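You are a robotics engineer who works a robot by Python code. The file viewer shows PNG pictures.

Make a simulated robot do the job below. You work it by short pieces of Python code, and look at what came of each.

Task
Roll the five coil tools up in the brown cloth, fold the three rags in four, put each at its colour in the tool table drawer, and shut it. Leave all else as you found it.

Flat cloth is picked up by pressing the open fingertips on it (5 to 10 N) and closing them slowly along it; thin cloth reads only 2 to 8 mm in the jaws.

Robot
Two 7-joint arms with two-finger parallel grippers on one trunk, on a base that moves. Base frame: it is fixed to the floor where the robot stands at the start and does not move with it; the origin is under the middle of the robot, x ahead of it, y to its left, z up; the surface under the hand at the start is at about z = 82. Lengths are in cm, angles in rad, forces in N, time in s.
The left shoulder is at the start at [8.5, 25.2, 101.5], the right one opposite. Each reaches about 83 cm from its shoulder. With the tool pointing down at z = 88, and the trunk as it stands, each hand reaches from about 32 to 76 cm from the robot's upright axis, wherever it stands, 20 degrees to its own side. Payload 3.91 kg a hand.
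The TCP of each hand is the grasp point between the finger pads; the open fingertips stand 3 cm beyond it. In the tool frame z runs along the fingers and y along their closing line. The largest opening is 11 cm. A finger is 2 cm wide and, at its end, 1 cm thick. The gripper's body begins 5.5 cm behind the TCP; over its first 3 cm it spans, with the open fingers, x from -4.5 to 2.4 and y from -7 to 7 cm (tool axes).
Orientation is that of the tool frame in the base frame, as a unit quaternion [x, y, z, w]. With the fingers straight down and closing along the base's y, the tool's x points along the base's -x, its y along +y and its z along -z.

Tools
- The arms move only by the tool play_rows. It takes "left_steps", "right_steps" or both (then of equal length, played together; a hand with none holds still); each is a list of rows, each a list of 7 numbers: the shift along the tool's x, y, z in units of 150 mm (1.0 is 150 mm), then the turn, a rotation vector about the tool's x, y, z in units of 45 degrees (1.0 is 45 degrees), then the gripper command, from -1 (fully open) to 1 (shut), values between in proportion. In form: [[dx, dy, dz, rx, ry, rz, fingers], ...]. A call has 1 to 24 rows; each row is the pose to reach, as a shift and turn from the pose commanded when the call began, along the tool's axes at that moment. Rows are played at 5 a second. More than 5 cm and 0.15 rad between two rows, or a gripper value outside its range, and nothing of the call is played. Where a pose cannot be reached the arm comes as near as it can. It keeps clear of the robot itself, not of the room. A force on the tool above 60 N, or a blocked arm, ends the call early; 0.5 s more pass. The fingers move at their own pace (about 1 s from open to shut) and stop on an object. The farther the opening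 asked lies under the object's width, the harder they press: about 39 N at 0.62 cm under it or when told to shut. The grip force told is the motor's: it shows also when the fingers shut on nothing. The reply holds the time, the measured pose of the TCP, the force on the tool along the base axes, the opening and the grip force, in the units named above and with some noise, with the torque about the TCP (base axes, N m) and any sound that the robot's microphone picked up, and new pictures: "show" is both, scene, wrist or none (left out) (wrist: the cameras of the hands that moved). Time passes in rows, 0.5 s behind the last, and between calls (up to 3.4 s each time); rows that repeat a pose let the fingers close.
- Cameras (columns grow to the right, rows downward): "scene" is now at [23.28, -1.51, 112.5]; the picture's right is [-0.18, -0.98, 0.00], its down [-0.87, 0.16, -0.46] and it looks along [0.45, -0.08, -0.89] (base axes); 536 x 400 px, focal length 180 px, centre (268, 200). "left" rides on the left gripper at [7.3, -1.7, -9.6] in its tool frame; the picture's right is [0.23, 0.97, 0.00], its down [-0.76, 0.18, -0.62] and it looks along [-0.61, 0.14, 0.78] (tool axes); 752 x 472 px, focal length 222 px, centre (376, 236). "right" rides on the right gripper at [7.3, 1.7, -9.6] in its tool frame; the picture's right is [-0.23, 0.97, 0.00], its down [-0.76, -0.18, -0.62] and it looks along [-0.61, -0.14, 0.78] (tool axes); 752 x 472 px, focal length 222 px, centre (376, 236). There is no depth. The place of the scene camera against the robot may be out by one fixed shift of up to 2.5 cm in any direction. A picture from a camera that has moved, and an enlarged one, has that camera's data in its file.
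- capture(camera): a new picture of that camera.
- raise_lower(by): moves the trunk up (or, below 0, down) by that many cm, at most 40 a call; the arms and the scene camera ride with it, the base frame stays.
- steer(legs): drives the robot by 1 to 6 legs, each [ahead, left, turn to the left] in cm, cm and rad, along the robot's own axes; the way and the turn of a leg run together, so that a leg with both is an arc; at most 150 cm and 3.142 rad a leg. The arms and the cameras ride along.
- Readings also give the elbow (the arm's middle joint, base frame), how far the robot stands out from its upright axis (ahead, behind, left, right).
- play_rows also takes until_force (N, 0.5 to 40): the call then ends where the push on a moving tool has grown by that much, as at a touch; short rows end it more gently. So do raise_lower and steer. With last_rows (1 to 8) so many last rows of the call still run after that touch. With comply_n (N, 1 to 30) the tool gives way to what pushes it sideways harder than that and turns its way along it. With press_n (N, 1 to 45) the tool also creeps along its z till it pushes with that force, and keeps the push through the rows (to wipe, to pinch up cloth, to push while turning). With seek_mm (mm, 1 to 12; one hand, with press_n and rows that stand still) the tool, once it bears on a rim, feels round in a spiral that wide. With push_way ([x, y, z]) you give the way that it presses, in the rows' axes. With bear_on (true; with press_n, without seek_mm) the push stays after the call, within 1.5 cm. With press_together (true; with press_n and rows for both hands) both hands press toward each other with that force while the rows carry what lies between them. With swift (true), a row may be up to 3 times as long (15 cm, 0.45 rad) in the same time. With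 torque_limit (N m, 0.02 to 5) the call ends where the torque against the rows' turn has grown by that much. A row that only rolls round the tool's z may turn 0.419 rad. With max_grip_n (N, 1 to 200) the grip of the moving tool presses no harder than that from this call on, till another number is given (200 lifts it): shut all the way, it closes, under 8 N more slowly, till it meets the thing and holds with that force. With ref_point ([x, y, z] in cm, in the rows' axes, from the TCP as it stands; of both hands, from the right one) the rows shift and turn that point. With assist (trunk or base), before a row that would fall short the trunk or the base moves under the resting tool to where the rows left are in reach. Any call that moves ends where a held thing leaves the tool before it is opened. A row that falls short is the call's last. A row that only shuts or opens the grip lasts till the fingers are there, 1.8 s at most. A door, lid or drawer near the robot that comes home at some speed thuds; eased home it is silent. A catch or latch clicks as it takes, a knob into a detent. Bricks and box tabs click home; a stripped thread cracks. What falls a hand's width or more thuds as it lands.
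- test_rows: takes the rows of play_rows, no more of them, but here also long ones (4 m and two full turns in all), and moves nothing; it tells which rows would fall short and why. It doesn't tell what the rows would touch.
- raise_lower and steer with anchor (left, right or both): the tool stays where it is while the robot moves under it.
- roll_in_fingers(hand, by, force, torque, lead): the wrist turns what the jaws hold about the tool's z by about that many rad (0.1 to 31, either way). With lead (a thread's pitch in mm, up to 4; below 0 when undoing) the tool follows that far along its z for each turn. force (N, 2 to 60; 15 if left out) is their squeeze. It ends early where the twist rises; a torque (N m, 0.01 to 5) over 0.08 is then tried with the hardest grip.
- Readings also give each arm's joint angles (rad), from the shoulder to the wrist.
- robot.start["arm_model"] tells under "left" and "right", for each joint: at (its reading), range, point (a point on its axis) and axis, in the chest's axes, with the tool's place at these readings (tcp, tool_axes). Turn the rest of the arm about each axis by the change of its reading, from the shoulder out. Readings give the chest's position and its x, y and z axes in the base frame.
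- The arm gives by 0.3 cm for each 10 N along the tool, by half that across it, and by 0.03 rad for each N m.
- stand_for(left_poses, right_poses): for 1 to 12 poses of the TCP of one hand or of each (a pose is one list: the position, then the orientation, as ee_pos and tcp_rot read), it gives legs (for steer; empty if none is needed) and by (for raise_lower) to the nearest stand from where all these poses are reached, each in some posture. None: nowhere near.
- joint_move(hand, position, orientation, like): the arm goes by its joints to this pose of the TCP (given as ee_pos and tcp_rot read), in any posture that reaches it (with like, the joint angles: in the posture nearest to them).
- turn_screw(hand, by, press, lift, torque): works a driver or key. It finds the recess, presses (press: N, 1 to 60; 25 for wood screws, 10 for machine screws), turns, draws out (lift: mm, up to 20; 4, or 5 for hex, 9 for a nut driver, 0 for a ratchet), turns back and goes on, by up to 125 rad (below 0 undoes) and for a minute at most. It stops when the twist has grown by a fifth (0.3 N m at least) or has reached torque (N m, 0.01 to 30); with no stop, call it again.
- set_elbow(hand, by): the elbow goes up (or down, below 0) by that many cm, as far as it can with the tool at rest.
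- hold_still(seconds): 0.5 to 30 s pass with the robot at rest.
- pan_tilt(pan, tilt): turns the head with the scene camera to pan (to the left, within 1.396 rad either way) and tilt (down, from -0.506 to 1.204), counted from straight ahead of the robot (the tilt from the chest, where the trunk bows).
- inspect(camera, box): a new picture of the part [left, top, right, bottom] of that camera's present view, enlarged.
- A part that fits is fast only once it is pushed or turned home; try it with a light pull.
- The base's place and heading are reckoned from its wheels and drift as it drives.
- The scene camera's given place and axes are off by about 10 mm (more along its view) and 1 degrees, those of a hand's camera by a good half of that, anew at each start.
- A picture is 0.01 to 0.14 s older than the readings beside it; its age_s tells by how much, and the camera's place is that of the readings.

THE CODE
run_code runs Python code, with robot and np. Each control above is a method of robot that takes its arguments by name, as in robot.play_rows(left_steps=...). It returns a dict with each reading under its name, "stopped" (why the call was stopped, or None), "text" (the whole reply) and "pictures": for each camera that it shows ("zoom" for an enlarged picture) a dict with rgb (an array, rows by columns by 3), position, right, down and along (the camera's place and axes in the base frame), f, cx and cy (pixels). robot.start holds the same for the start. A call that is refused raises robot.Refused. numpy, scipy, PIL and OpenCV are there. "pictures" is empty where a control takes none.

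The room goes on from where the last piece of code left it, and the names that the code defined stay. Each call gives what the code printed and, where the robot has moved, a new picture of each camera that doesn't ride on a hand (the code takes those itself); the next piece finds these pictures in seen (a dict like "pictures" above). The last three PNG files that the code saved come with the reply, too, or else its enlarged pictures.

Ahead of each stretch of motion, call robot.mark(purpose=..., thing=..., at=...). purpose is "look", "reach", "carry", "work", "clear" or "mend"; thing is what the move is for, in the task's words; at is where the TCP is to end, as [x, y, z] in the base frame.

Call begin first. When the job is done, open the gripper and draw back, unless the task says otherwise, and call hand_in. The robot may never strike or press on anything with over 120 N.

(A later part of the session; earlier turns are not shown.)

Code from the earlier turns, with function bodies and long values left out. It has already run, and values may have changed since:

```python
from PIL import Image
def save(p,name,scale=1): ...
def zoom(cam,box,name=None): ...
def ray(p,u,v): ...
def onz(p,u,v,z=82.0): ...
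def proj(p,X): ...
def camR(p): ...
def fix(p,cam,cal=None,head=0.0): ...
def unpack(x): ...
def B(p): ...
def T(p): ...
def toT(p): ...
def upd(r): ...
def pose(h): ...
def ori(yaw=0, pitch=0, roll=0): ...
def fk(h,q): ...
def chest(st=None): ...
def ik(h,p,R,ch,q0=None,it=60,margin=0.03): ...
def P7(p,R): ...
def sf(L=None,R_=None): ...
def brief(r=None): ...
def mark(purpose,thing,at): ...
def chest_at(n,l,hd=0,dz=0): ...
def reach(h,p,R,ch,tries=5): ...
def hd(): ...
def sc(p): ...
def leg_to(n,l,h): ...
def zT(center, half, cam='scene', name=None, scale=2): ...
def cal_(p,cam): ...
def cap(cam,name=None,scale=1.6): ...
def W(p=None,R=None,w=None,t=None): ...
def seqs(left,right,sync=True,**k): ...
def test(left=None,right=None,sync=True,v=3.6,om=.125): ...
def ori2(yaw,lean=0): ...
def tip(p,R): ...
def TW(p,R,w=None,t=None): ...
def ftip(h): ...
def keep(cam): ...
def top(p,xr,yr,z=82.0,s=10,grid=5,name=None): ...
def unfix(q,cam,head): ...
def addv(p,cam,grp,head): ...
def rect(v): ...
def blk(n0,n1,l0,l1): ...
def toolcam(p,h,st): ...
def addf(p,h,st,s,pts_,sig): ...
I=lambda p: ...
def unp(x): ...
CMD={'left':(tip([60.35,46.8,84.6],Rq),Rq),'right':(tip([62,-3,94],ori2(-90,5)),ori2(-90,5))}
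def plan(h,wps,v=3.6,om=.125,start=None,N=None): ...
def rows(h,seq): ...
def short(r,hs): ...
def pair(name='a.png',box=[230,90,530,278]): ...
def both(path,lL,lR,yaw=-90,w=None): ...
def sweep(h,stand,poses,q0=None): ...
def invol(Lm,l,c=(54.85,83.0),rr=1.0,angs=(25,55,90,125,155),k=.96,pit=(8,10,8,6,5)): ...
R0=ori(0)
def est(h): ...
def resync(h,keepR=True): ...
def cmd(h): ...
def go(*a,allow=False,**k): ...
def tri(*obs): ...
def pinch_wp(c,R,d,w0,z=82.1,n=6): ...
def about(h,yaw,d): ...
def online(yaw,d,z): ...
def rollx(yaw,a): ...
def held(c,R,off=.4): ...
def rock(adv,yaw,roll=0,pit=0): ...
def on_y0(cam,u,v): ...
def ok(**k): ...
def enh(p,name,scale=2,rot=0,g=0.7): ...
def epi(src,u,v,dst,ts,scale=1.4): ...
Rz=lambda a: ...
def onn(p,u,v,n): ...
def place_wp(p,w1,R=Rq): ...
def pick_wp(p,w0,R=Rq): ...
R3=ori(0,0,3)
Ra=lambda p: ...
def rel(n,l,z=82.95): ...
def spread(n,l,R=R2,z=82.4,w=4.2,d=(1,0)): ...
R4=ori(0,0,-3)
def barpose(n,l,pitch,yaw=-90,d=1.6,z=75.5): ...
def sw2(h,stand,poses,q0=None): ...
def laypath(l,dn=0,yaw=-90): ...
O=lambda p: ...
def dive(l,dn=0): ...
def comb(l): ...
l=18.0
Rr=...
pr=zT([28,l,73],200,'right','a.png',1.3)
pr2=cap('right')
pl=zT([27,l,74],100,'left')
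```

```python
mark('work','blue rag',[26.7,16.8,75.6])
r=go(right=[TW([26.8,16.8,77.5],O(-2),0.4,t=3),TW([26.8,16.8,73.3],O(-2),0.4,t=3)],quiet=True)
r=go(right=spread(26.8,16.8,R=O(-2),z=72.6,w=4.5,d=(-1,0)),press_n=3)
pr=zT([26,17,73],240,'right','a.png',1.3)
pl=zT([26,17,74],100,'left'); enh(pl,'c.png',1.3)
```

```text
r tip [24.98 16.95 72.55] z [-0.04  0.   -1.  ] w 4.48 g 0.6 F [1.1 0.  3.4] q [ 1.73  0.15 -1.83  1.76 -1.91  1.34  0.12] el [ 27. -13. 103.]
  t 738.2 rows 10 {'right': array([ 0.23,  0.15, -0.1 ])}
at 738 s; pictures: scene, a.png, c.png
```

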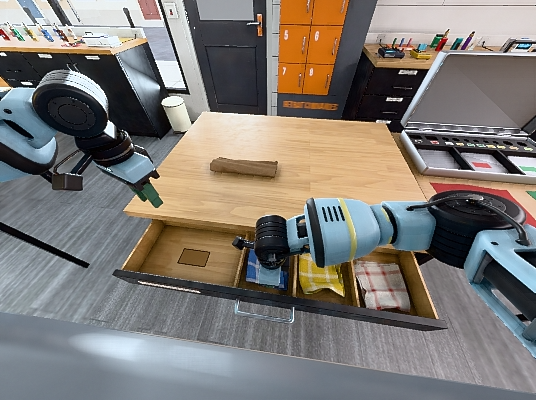

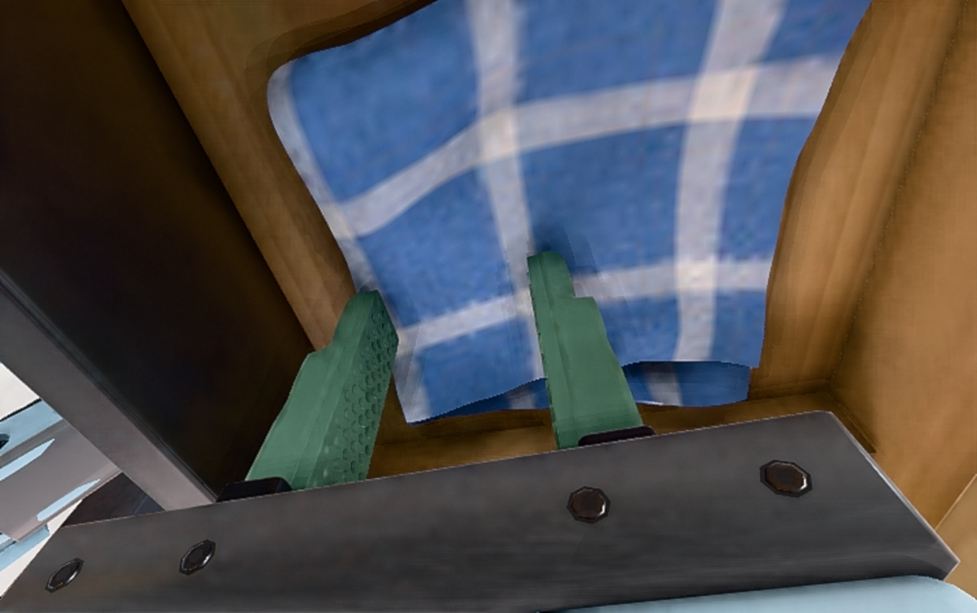

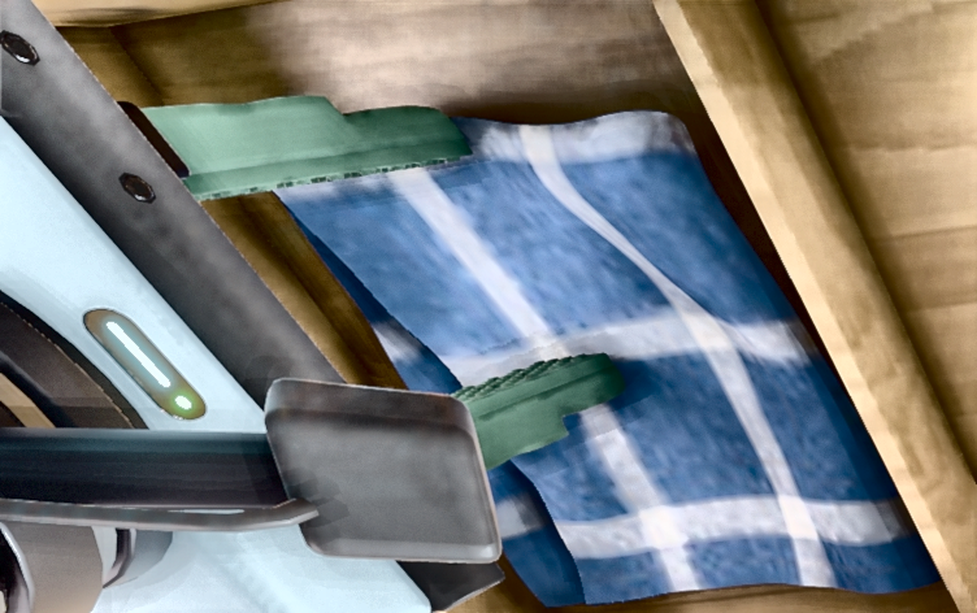

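```python
mark('work','yellow rag',[26.3,1.0,75.6])
r=go(right=[TW([25.0,16.8,75.0],O(-2),4.5,t=2),TW([25.6,13,78.2],O(-2),3.0,t=2),TW([26.3,3,78.2],O(-2),0.4),TW([26.3,1.0,76.2],O(-2),0.4,t=2),TW([26.3,1.0,73.3],O(-2),0.4,t=2)],quiet=True)
r=go(right=spread(26.3,1.0,R=O(-2),z=72.6,w=4.5,d=(-1,0)),press_n=3)
pr=zT([26,1,73],240,'right','a.png',1.3)
ps=zT([27,12,73],60,'scene','b.png',2)
pl=zT([26,10,74],110,'left'); enh(pl,'c.png',1.3)
```

```text
r tip [24.37  1.08 72.62] z [-0.03 -0.   -1.  ] w 4.55 g 0.1 F [0.9 0.7 2.4] q [ 1.74  0.64 -1.87  2.1  -2.01  1.3   0.  ] el [ 22. -28. 104.]
  t 743.6 rows 10 {'right': array([ 0.11,  0.08, -0.03])}
at 744 s; pictures: scene, a.png, b.png, c.png
```

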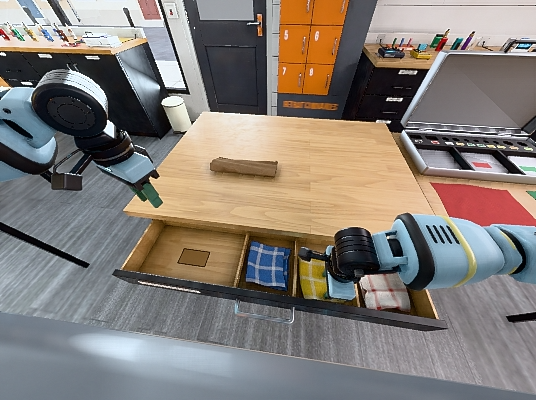

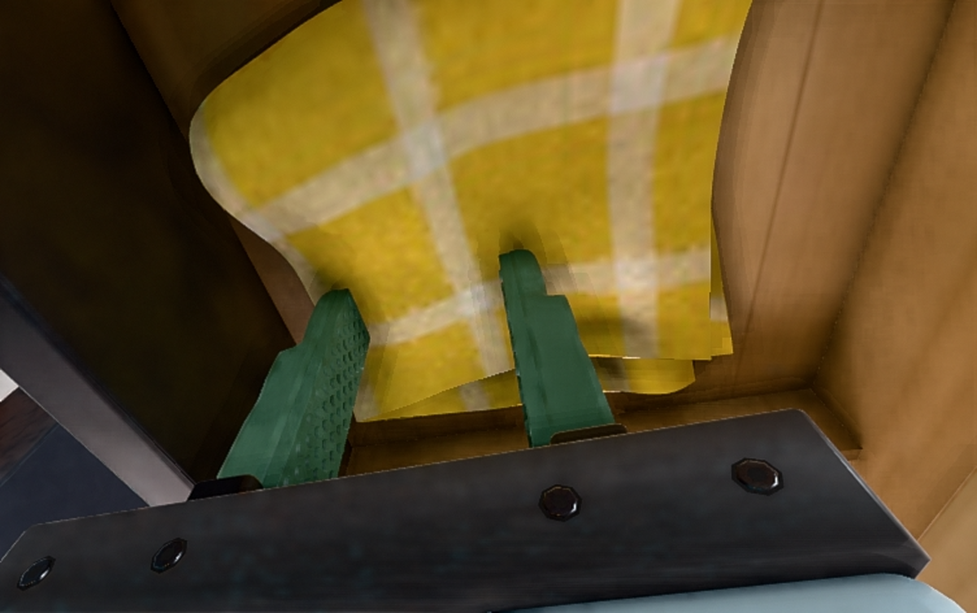

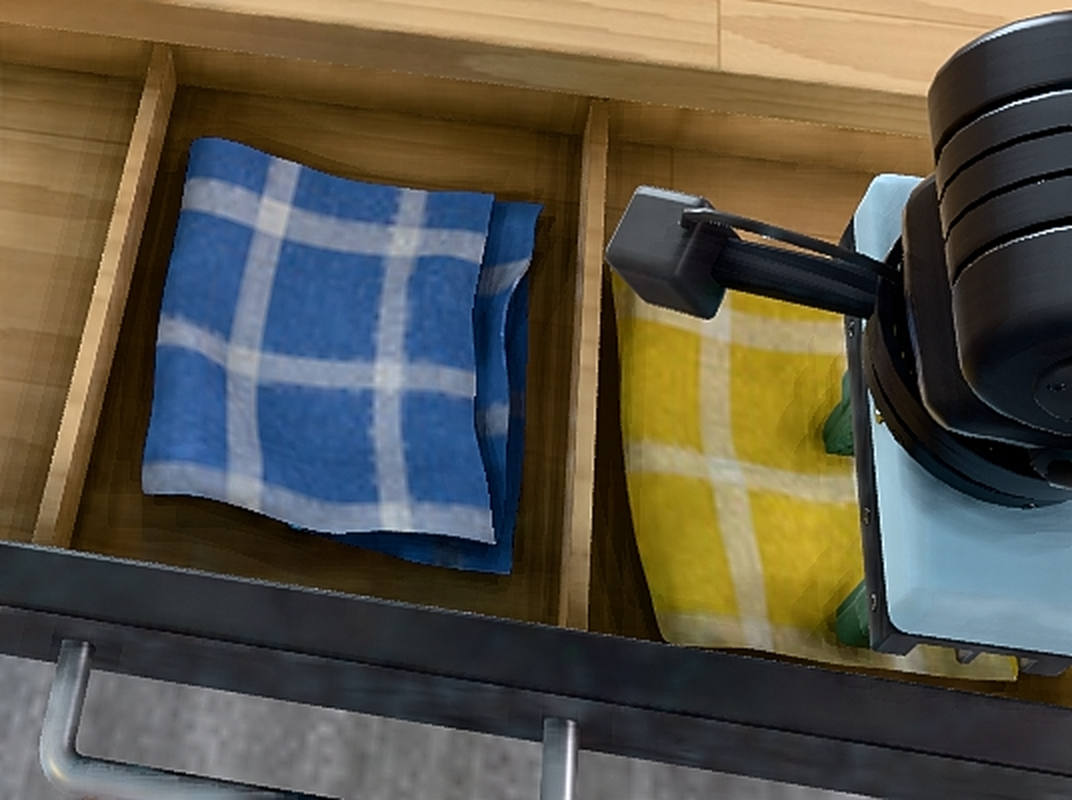

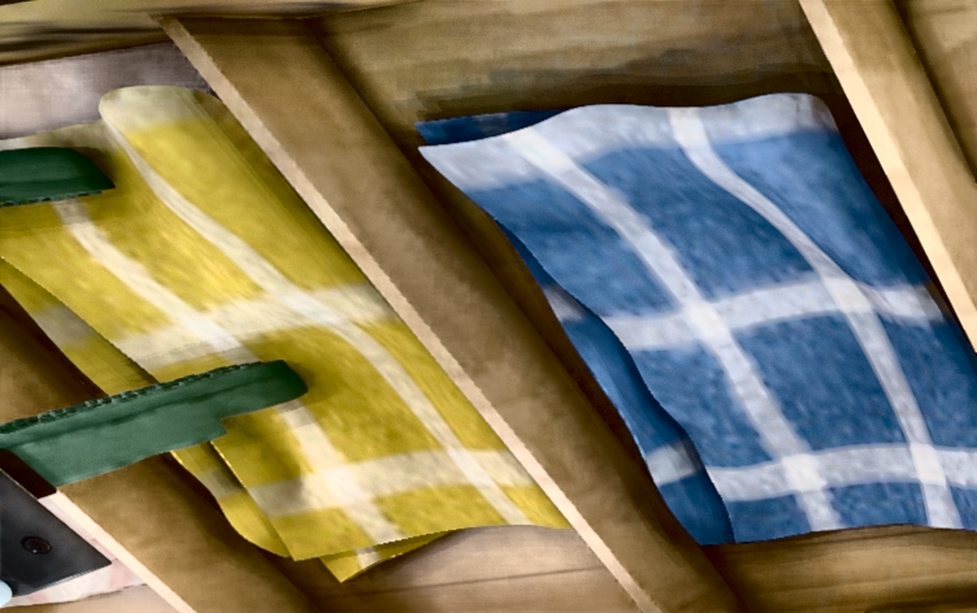

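```python
pl=cap('left','a.png',1.4); pr=cap('right','b.png',1.4)
ps=zT([60,32,83],45,'scene'); top(ps,(50,70),(14,50),83,s=28,name='c.png')
for st2 in ((-6,33,0,0),(-4,33,0,0)):
    print(st2)
    print(' R',sw2('right',st2,[([45,15,90],R0),([60,21,82.3],R3),([60,22.5,86],R3),([28.5,33,86],R3),([28.5,33,72.5],R3)]))
    print(' L',sw2('left',st2,[([50,45,90],R0),([60,43,82.3],R4),([60,41.5,86],R4),([28.5,51.5,86],R4),([28.5,51.5,72.5],R4)]))
```

```text
(-6, 33, 0, 0)
 R 0.0(q4 1.77 q6 1.44 q7 -2.05 el115) 0.0(q4 0.78 q6 1.36 q7 -2.54 el109) 0.0(q4 0.79 q6 1.41 q7 -2.51 el111) 0.0(q4 2.09 q6 1.33 q7 -1.31 el113) 0.0(q4 1.93 q6 1.17 q7 -1.32 el106)
 L 0.0(q4 1.48 q6 -1.65 q7 1.03 el109) 0.0(q4 0.74 q6 -1.47 q7 0.61 el107) 0.0(q4 0.74 q6 -1.52 q7 0.63 el109) 0.0(q4 2.39 q6 -1.58 q7 1.46 el106) 0.0(q4 2.21 q6 -1.36 q7 1.39 el100)
(-4, 33, 0, 0)
 R 0.0(q4 1.85 q6 1.44 q7 -2.00 el115) 0.0(q4 0.96 q6 1.34 q7 -2.44 el110) 0.0(q4 0.97 q6 1.40 q7 -2.41 el112) 0.0(q4 2.15 q6 1.33 q7 -1.24 el113) 0.0(q4 1.98 q6 1.17 q7 -1.25 el105)
 L 0.0(q4 1.58 q6 -1.66 q7 1.09 el109) 0.0(q4 0.92 q6 -1.48 q7 0.71 el106) 0.0(q4 0.93 q6 -1.53 q7 0.74 el108) 0.0(q4 2.46 q6 -1.58 q7 1.51 el106) 0.0(q4 2.27 q6 -1.37 q7 1.43 el100)
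at 744 s; pictures: a.png, b.png, c.png
```

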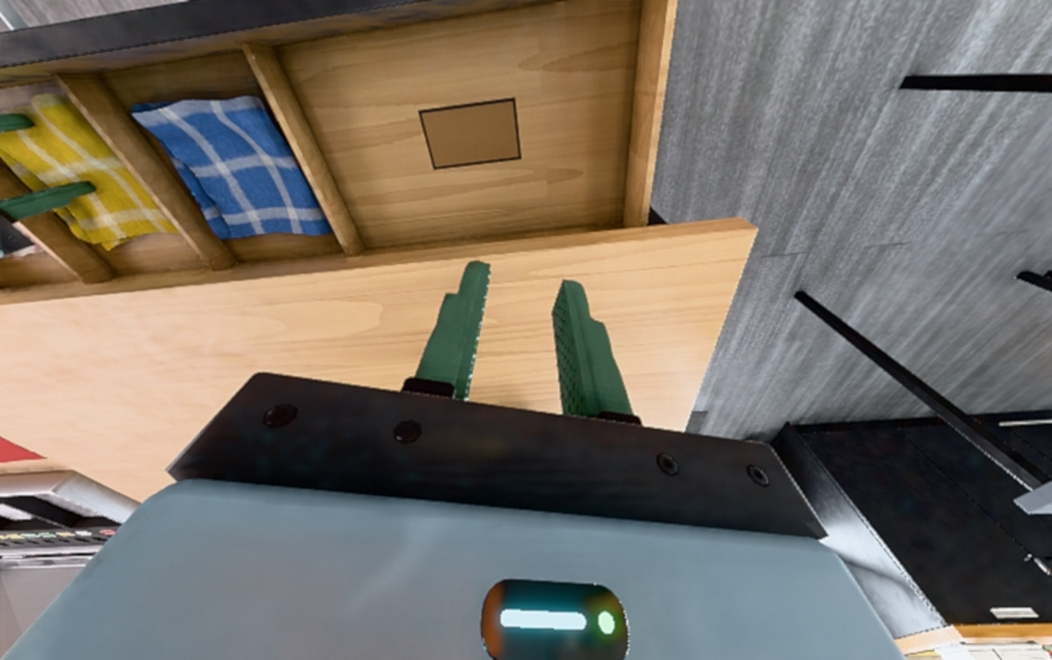

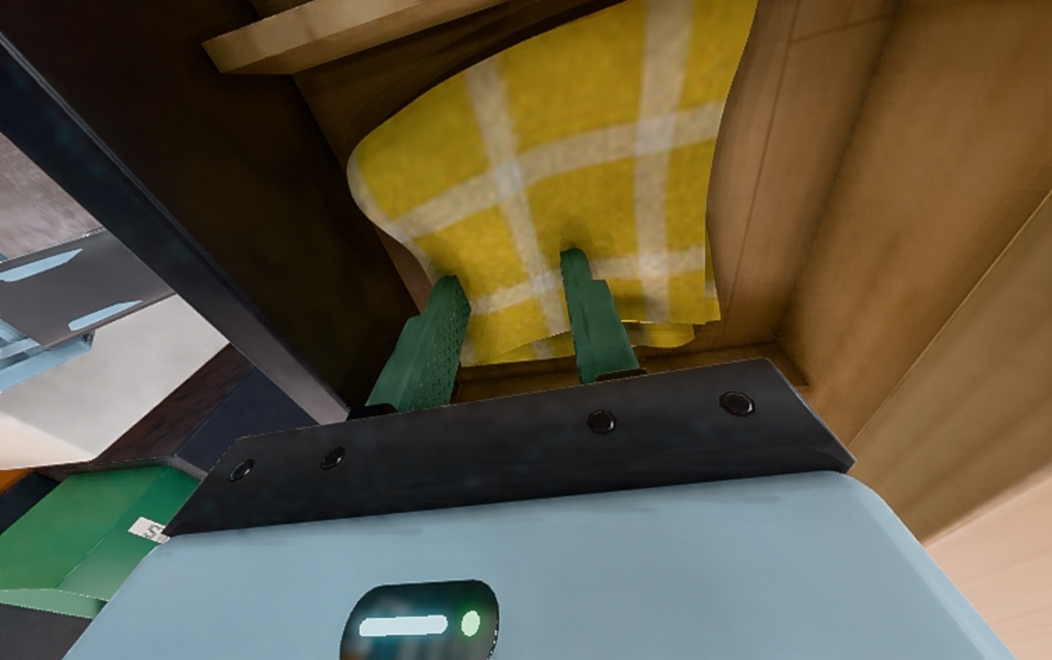

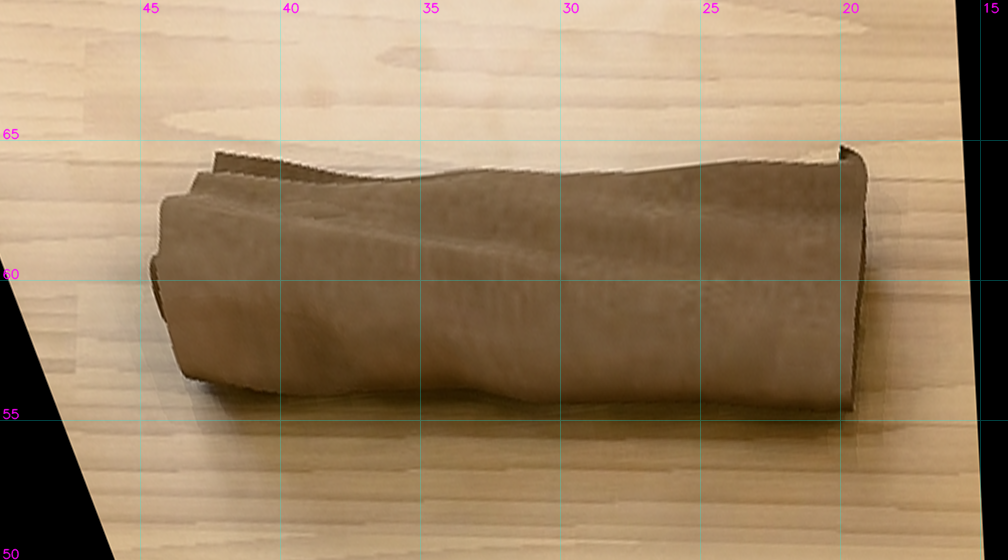

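```python
Rk=ori(-90,25.3); tcp=np.array([15.02,18.34,73.97])-3*Rk.apply([0,0,1])
cam=dict(position=tcp+Rk.apply([7.3,-1.7,-9.6]),right=Rk.apply([.23,.97,0]),down=Rk.apply([-.76,.18,-.62]),along=Rk.apply([-.61,.14,.78]),f=222,cx=376,cy=236)
for nm,(u,v) in dict(knee=(237,230),kneefront=(297,240),ankle=(190,135),thigh=(0,335),thigh2=(130,370),box1=(100,320),box2=(140,385),box3=(185,445)).items():
    d=ray(cam,u/1.4,v/1.4); o=cam['position']
    print(nm,[np.round(o+d*(ll-o[1])/d[1]-[-11.3,0,0],1).tolist() for ll in (14,10,5)])
```

```text
knee [[12.9, 14.0, 59.7], [10.7, 10.0, 51.2], [7.9, 5.0, 40.5]]
kneefront [[16.1, 14.0, 61.0], [15.0, 10.0, 52.8], [13.6, 5.0, 42.6]]
ankle [[6.4, 14.0, 39.0], [2.0, 10.0, 23.3], [-3.6, 5.0, 3.7]]
thigh [[7.6, 14.0, 69.2], [3.5, 10.0, 63.9], [-1.6, 5.0, 57.3]]
thigh2 [[11.6, 14.0, 71.9], [8.9, 10.0, 67.5], [5.5, 5.0, 62.1]]
box1 [[9.8, 14.0, 68.7], [6.5, 10.0, 63.2], [2.4, 5.0, 56.3]]
box2 [[12.1, 14.0, 72.8], [9.5, 10.0, 68.7], [6.4, 5.0, 63.6]]
box3 [[13.9, 14.0, 75.8], [12.0, 10.0, 72.8], [9.6, 5.0, 69.0]]
at 744 s; pictures: none, as the robot has not moved
```

```python
mark('reach','brown cloth roll with the coil tools',[59.5,20.5,91])
Rr=[TW([24.4,1.0,75.2],O(-2),4.5,t=2),TW([26,1,85],ori(-80,0),3.5),TW([40,1,89],ori(-35,0,2),3.0),TW([53.5,0.6,88.5],R3,3.0)]
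L=[TW([53.5,23.3,88.5],R4,3.0)]
test(left=L,right=Rr,sync=False)
r=go(left=L,right=Rr,sync=False,quiet=True)
r=upd(robot.steer(legs=[leg_to(-6,34,0)])); CMD.clear(); brief(r)
pl=zT([59.5,42,83],150,'left','a.png',1.4)
pr=zT([59.5,22,83],150,'right','b.png',1.4)
```

```text
17 rows: every row is in reach
l p [58.88 43.05 91.49] z [-0.   -0.05 -1.  ] y [ 0.01  1.   -0.05] w 3.06 g 0.1 F [ 1.1 -0.3  1.2] q [ 1.92  0.16 -1.4   0.9   1.42 -1.58  0.72] el [ 34.  62. 110.]
r p [58.75 20.3  91.07] z [-0.01  0.05 -1.  ] y [0.01 1.   0.05] w 3.08 g 0.0 F [-0.6  0.3  1. ] q [ 2.    0.3  -1.61  0.99 -1.53  1.48 -2.45] el [ 33.   2. 112.]
t 750.5 base [-5.8 34.8] 0.0 chest [ -1.   34.7 114.4] [ 0.82 -0.34 -0.45] [-39.8, 11.6]
at 750 s; pictures: scene, a.png, b.png
```

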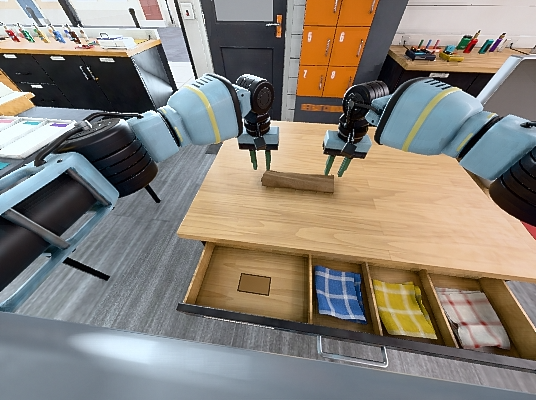

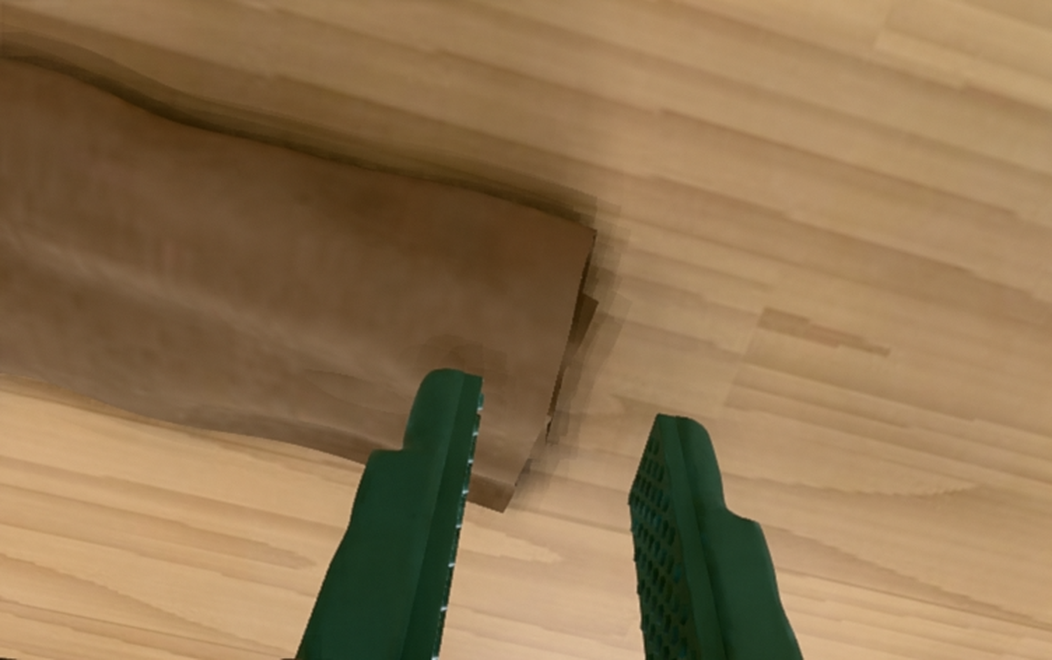

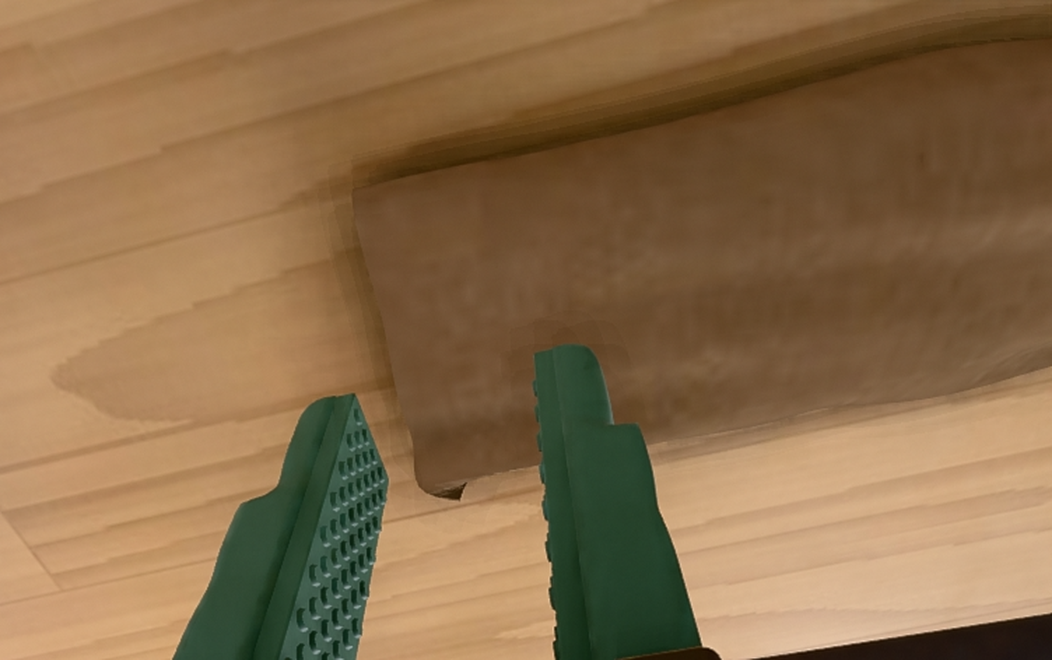

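```python
pl=cap('left'); pr=cap('right')
a=top(pl,(52,68),(28,48),82.8,s=26); b=top(pr,(52,68),(15,35),82.8,s=26)
im=np.hstack([a,b]).astype(float)/255; Image.fromarray((im**0.7*255).astype(np.uint8)).save('a.png')
ps=zT([59.5,31.5,83],45,'scene'); enh(ps,'b.png',2)
pd=zT([28,42,73],85,'scene'); top(pd,(15,42),(22,62),71.9,s=24,name='c.png')
```

```text
at 750 s; pictures: a.png, b.png, c.png
```

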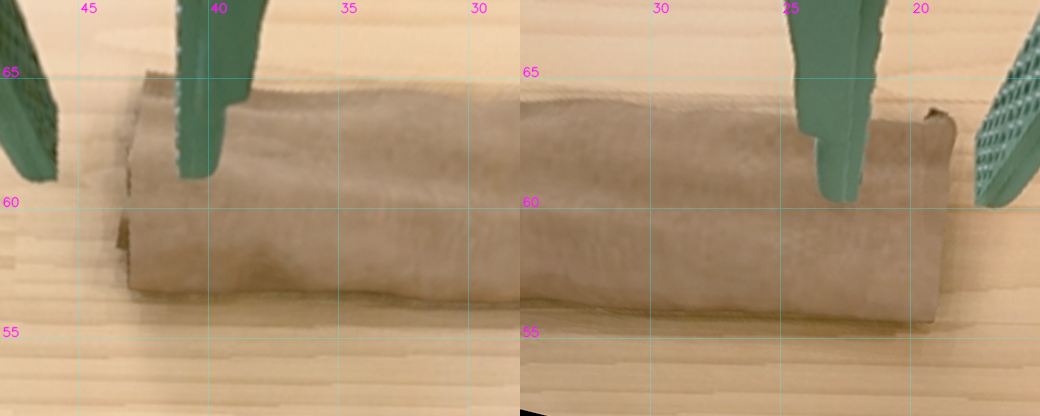

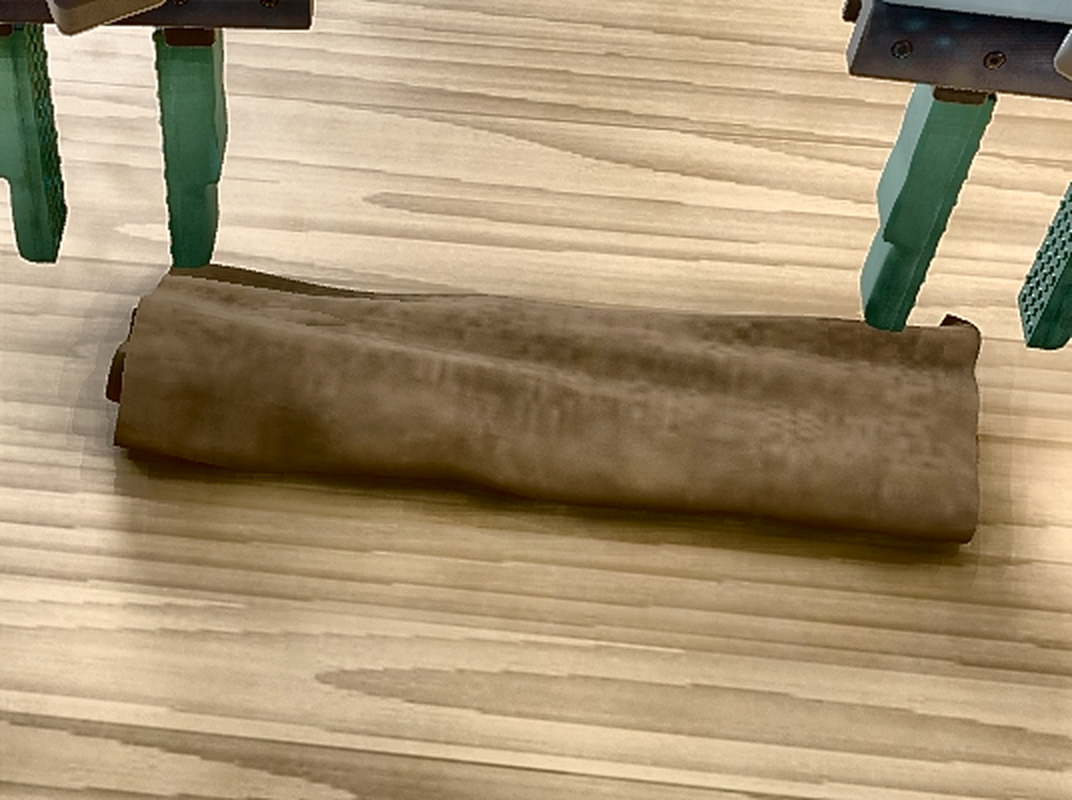

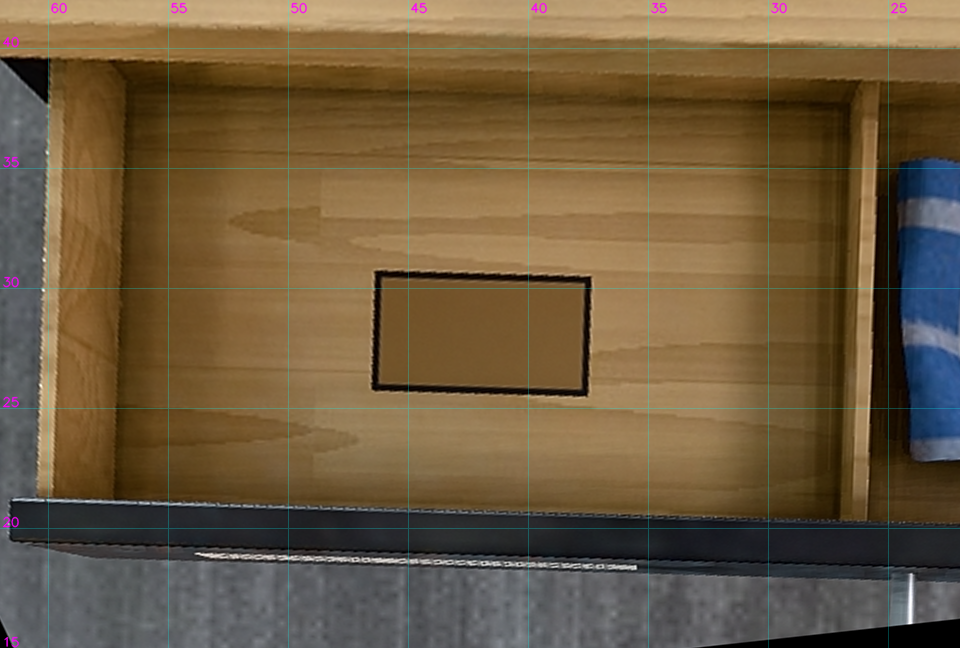

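```python
RL=ori(1.5,0,-6); RR=ori(1.5,0,6)
cL=np.array([60.0,42.1]); cR=np.array([59.2,20.1])
L=[TW([*cL,85.0],RL,3.4),TW([*cL,83.6],RL,3.4,t=2)]; Rr=[TW([*cR,85.0],RR,3.4),TW([*cR,83.6],RR,3.4,t=2)]
r=go(left=L,right=Rr,quiet=True)
r=go(left=[TW([*cL,83.0],RL,3.4,t=2),TW([*cL,82.7],RL,3.4,t=2)],right=[TW([*cR,83.0],RR,3.4,t=2),TW([*cR,82.7],RR,3.4,t=2)],press_n=5)
pl=zT([59.5,42,83],150,'left'); enh(pl,'a.png',1.3)
pr=zT([59.5,21,83],150,'right'); enh(pr,'b.png',1.3)
ps=zT([59.5,31.5,83],45,'scene'); enh(ps,'c.png',2)
```

```text
l tip [60.04 42.07 82.48] z [ 0.   -0.1  -0.99] w 3.35 g 0.8 F [0.1 1.  5.7] q [ 1.82  0.09 -1.38  0.72  1.38 -1.45  0.64] el [ 33.  60. 107.]
r tip [59.22 20.15 82.36] z [ 0.    0.11 -0.99] w 3.38 g 0.4 F [-1.5  0.3  2.6] q [ 1.9   0.3  -1.6   0.93 -1.55  1.36 -2.56] el [ 33.   2. 109.]
  t 752.8 rows 4 {'left': array([ 0.03, -0.04, -0.22]), 'right': array([ 0.01,  0.03, -0.34])}
at 753 s; pictures: scene, a.png, b.png, c.png
```

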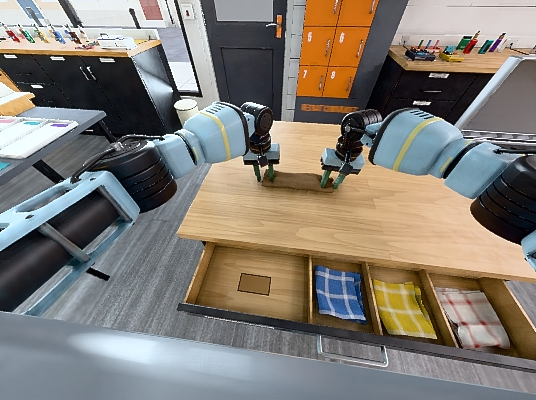

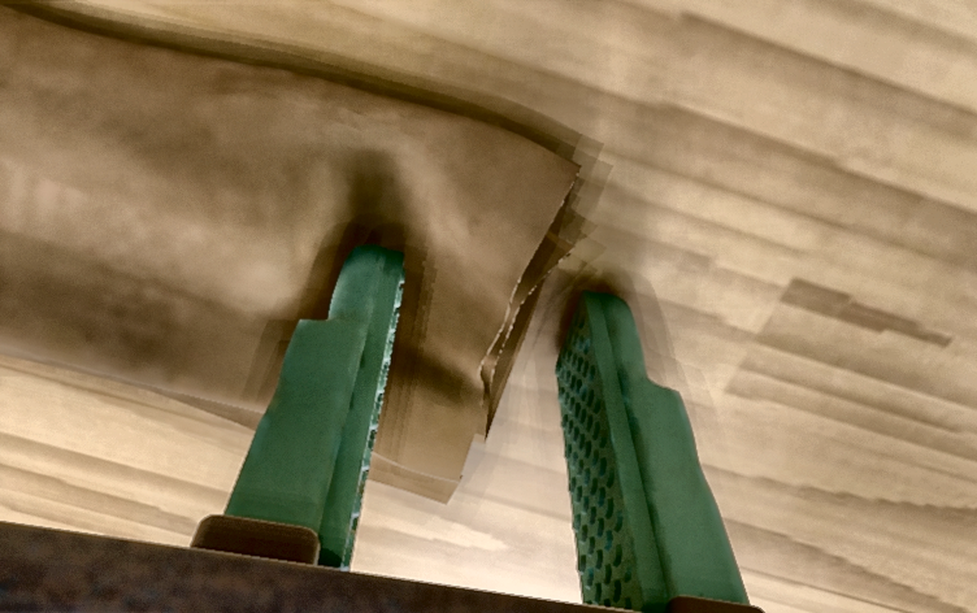

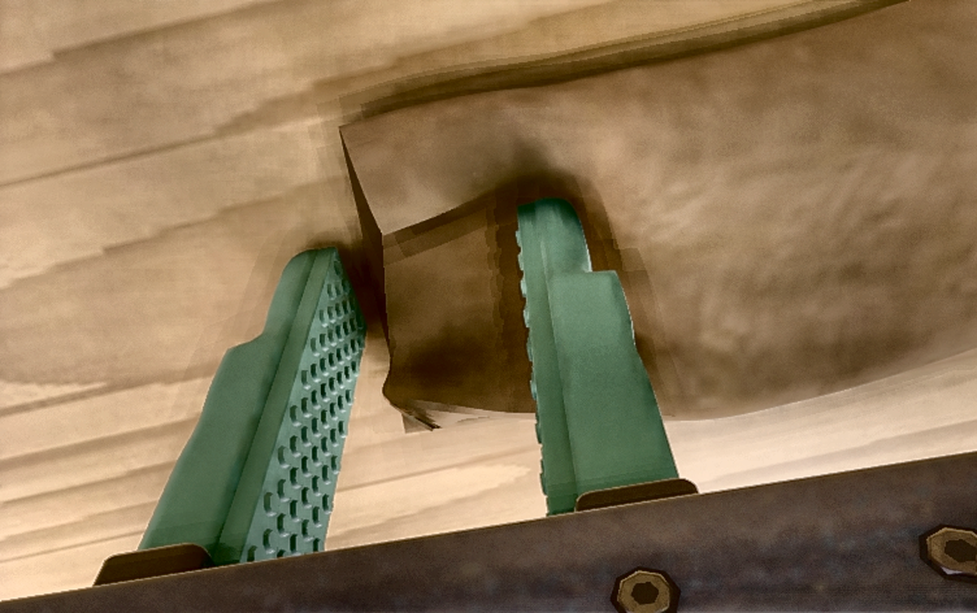

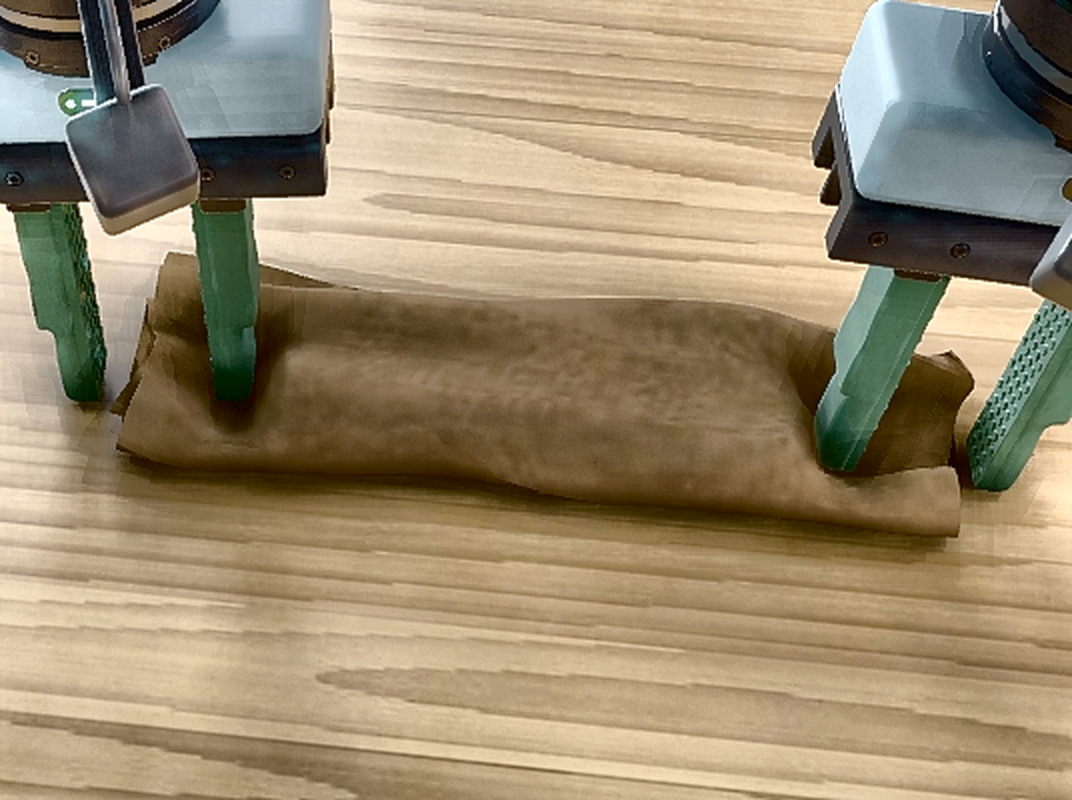

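```python
mark('work','brown cloth roll with the coil tools',[59.2,21.7,85.3])
def pw(c,R,d,w0,z):
    c=np.r_[c,z]; d=np.r_[d,0]*(w0-0.4)/2
    return [TW(c,R,w0,t=2),TW(c+d,R,0.3,t=7),TW(c+d,R,0,t=2)]
r=go(left=pw(cL,RL,(0,-1),3.4,82.4),right=pw(cR,RR,(0,1),3.4,82.3),press_n=7)
pl=zT([59.5,41,83],150,'left'); enh(pl,'a.png',1.3)
pr=zT([59.5,22,83],150,'right'); enh(pr,'b.png',1.3)
ps=zT([59.5,31.5,83],45,'scene'); enh(ps,'c.png',2)
```

```text
l tip [59.93 40.51 82.88] z [ 0.   -0.11 -0.99] w 0.29 g 38.3 F [ 0.4 -0.1  8.5] q [ 1.82  0.05 -1.37  0.69  1.38 -1.46  0.65] el [ 33.  58. 106.]
r tip [59.11 21.57 82.27] z [ 0.    0.1  -0.99] w 0.8 g 34.0 F [ 0.3 -2.3  6.9] q [ 1.9   0.27 -1.61  0.91 -1.55  1.37 -2.54] el [ 33.   3. 108.]
  t 761.0 rows 11 {'left': array([-0.07, -0.07,  0.48]), 'right': array([-0.09, -0.03, -0.03])}
at 761 s; pictures: scene, a.png, b.png, c.png
```

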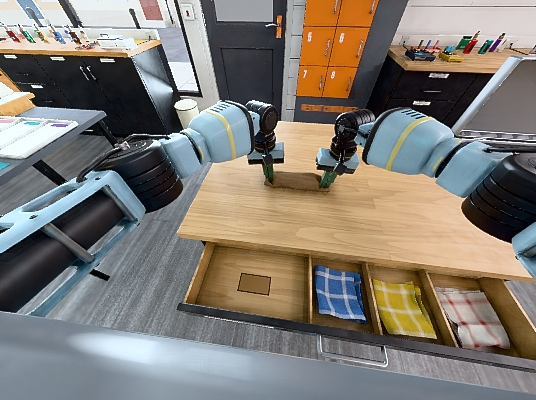

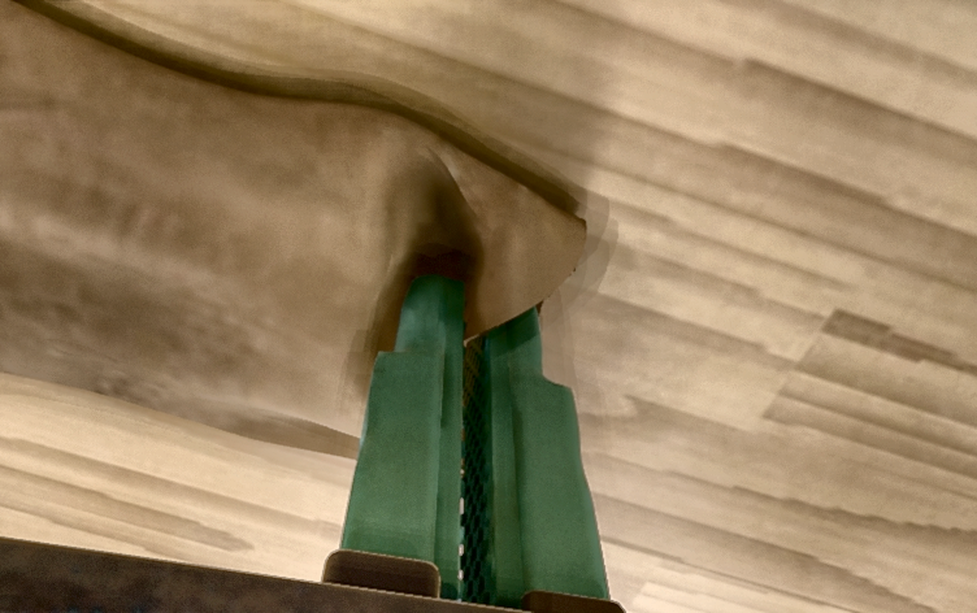

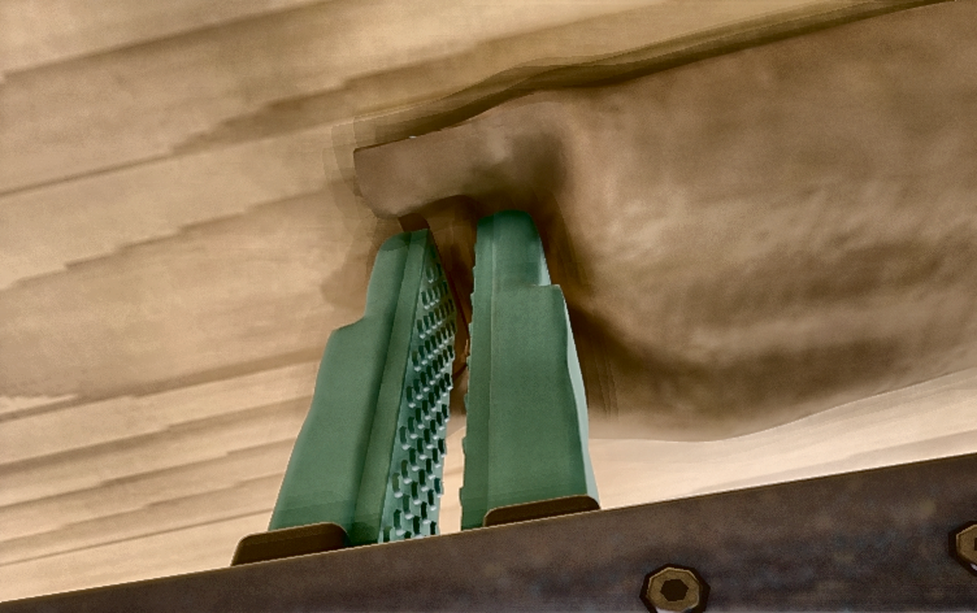

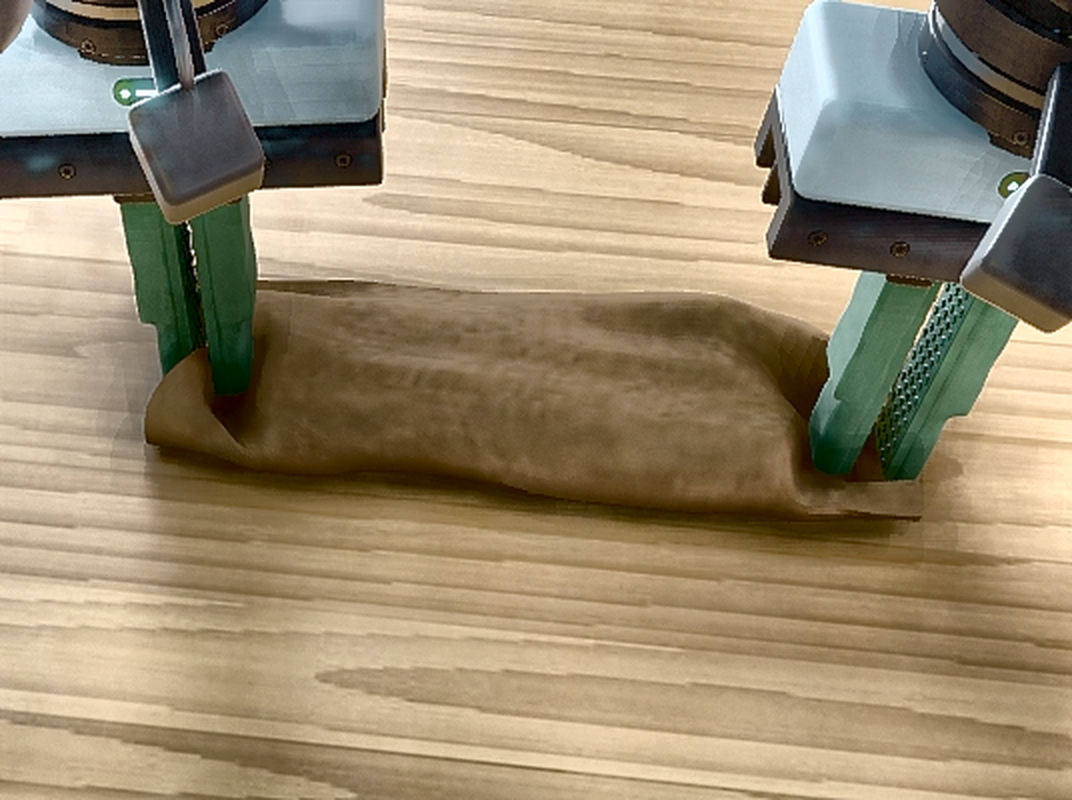

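```python
pz=zT([56.2,20.6,82.6],63,'right'); enh(pz,'d.png',1.3)
mark('carry','brown cloth roll with the coil tools',[27.6,33,75.6])
L=[TW([59.9,40.2,85.6],RL,0,t=5)]; Rr=[TW([59.1,21.9,85.3],RR,0,t=5)]
r=go(left=L,right=Rr)
pl=zT([59.5,39,84],170,'left'); enh(pl,'a.png',1.3)
pr=zT([59.5,23,84],170,'right'); enh(pr,'b.png',1.3)
ps=zT([59.5,31.5,84],45,'scene'); enh(ps,'c.png',2)
```

```text
l tip [60.01 40.32 85.28] z [-0.   -0.11 -0.99] w 0.23 g 39.1 F [-0.1  0.3  0.2] q [ 1.86  0.06 -1.35  0.72  1.38 -1.51  0.66] el [ 34.  59. 108.]
r tip [59.13 21.87 85.25] z [-0.    0.1  -0.99] w 0.26 g 14.1 F [-0.2  0.3 -0.2] q [ 1.94  0.28 -1.59  0.95 -1.54  1.41 -2.51] el [ 33.   3. 110.]
  t 762.6 rows 5 {'left': array([ 0.12,  0.13, -0.32]), 'right': array([ 0.04, -0.02, -0.05])}
at 763 s; pictures: scene, a.png, b.png, c.png
```

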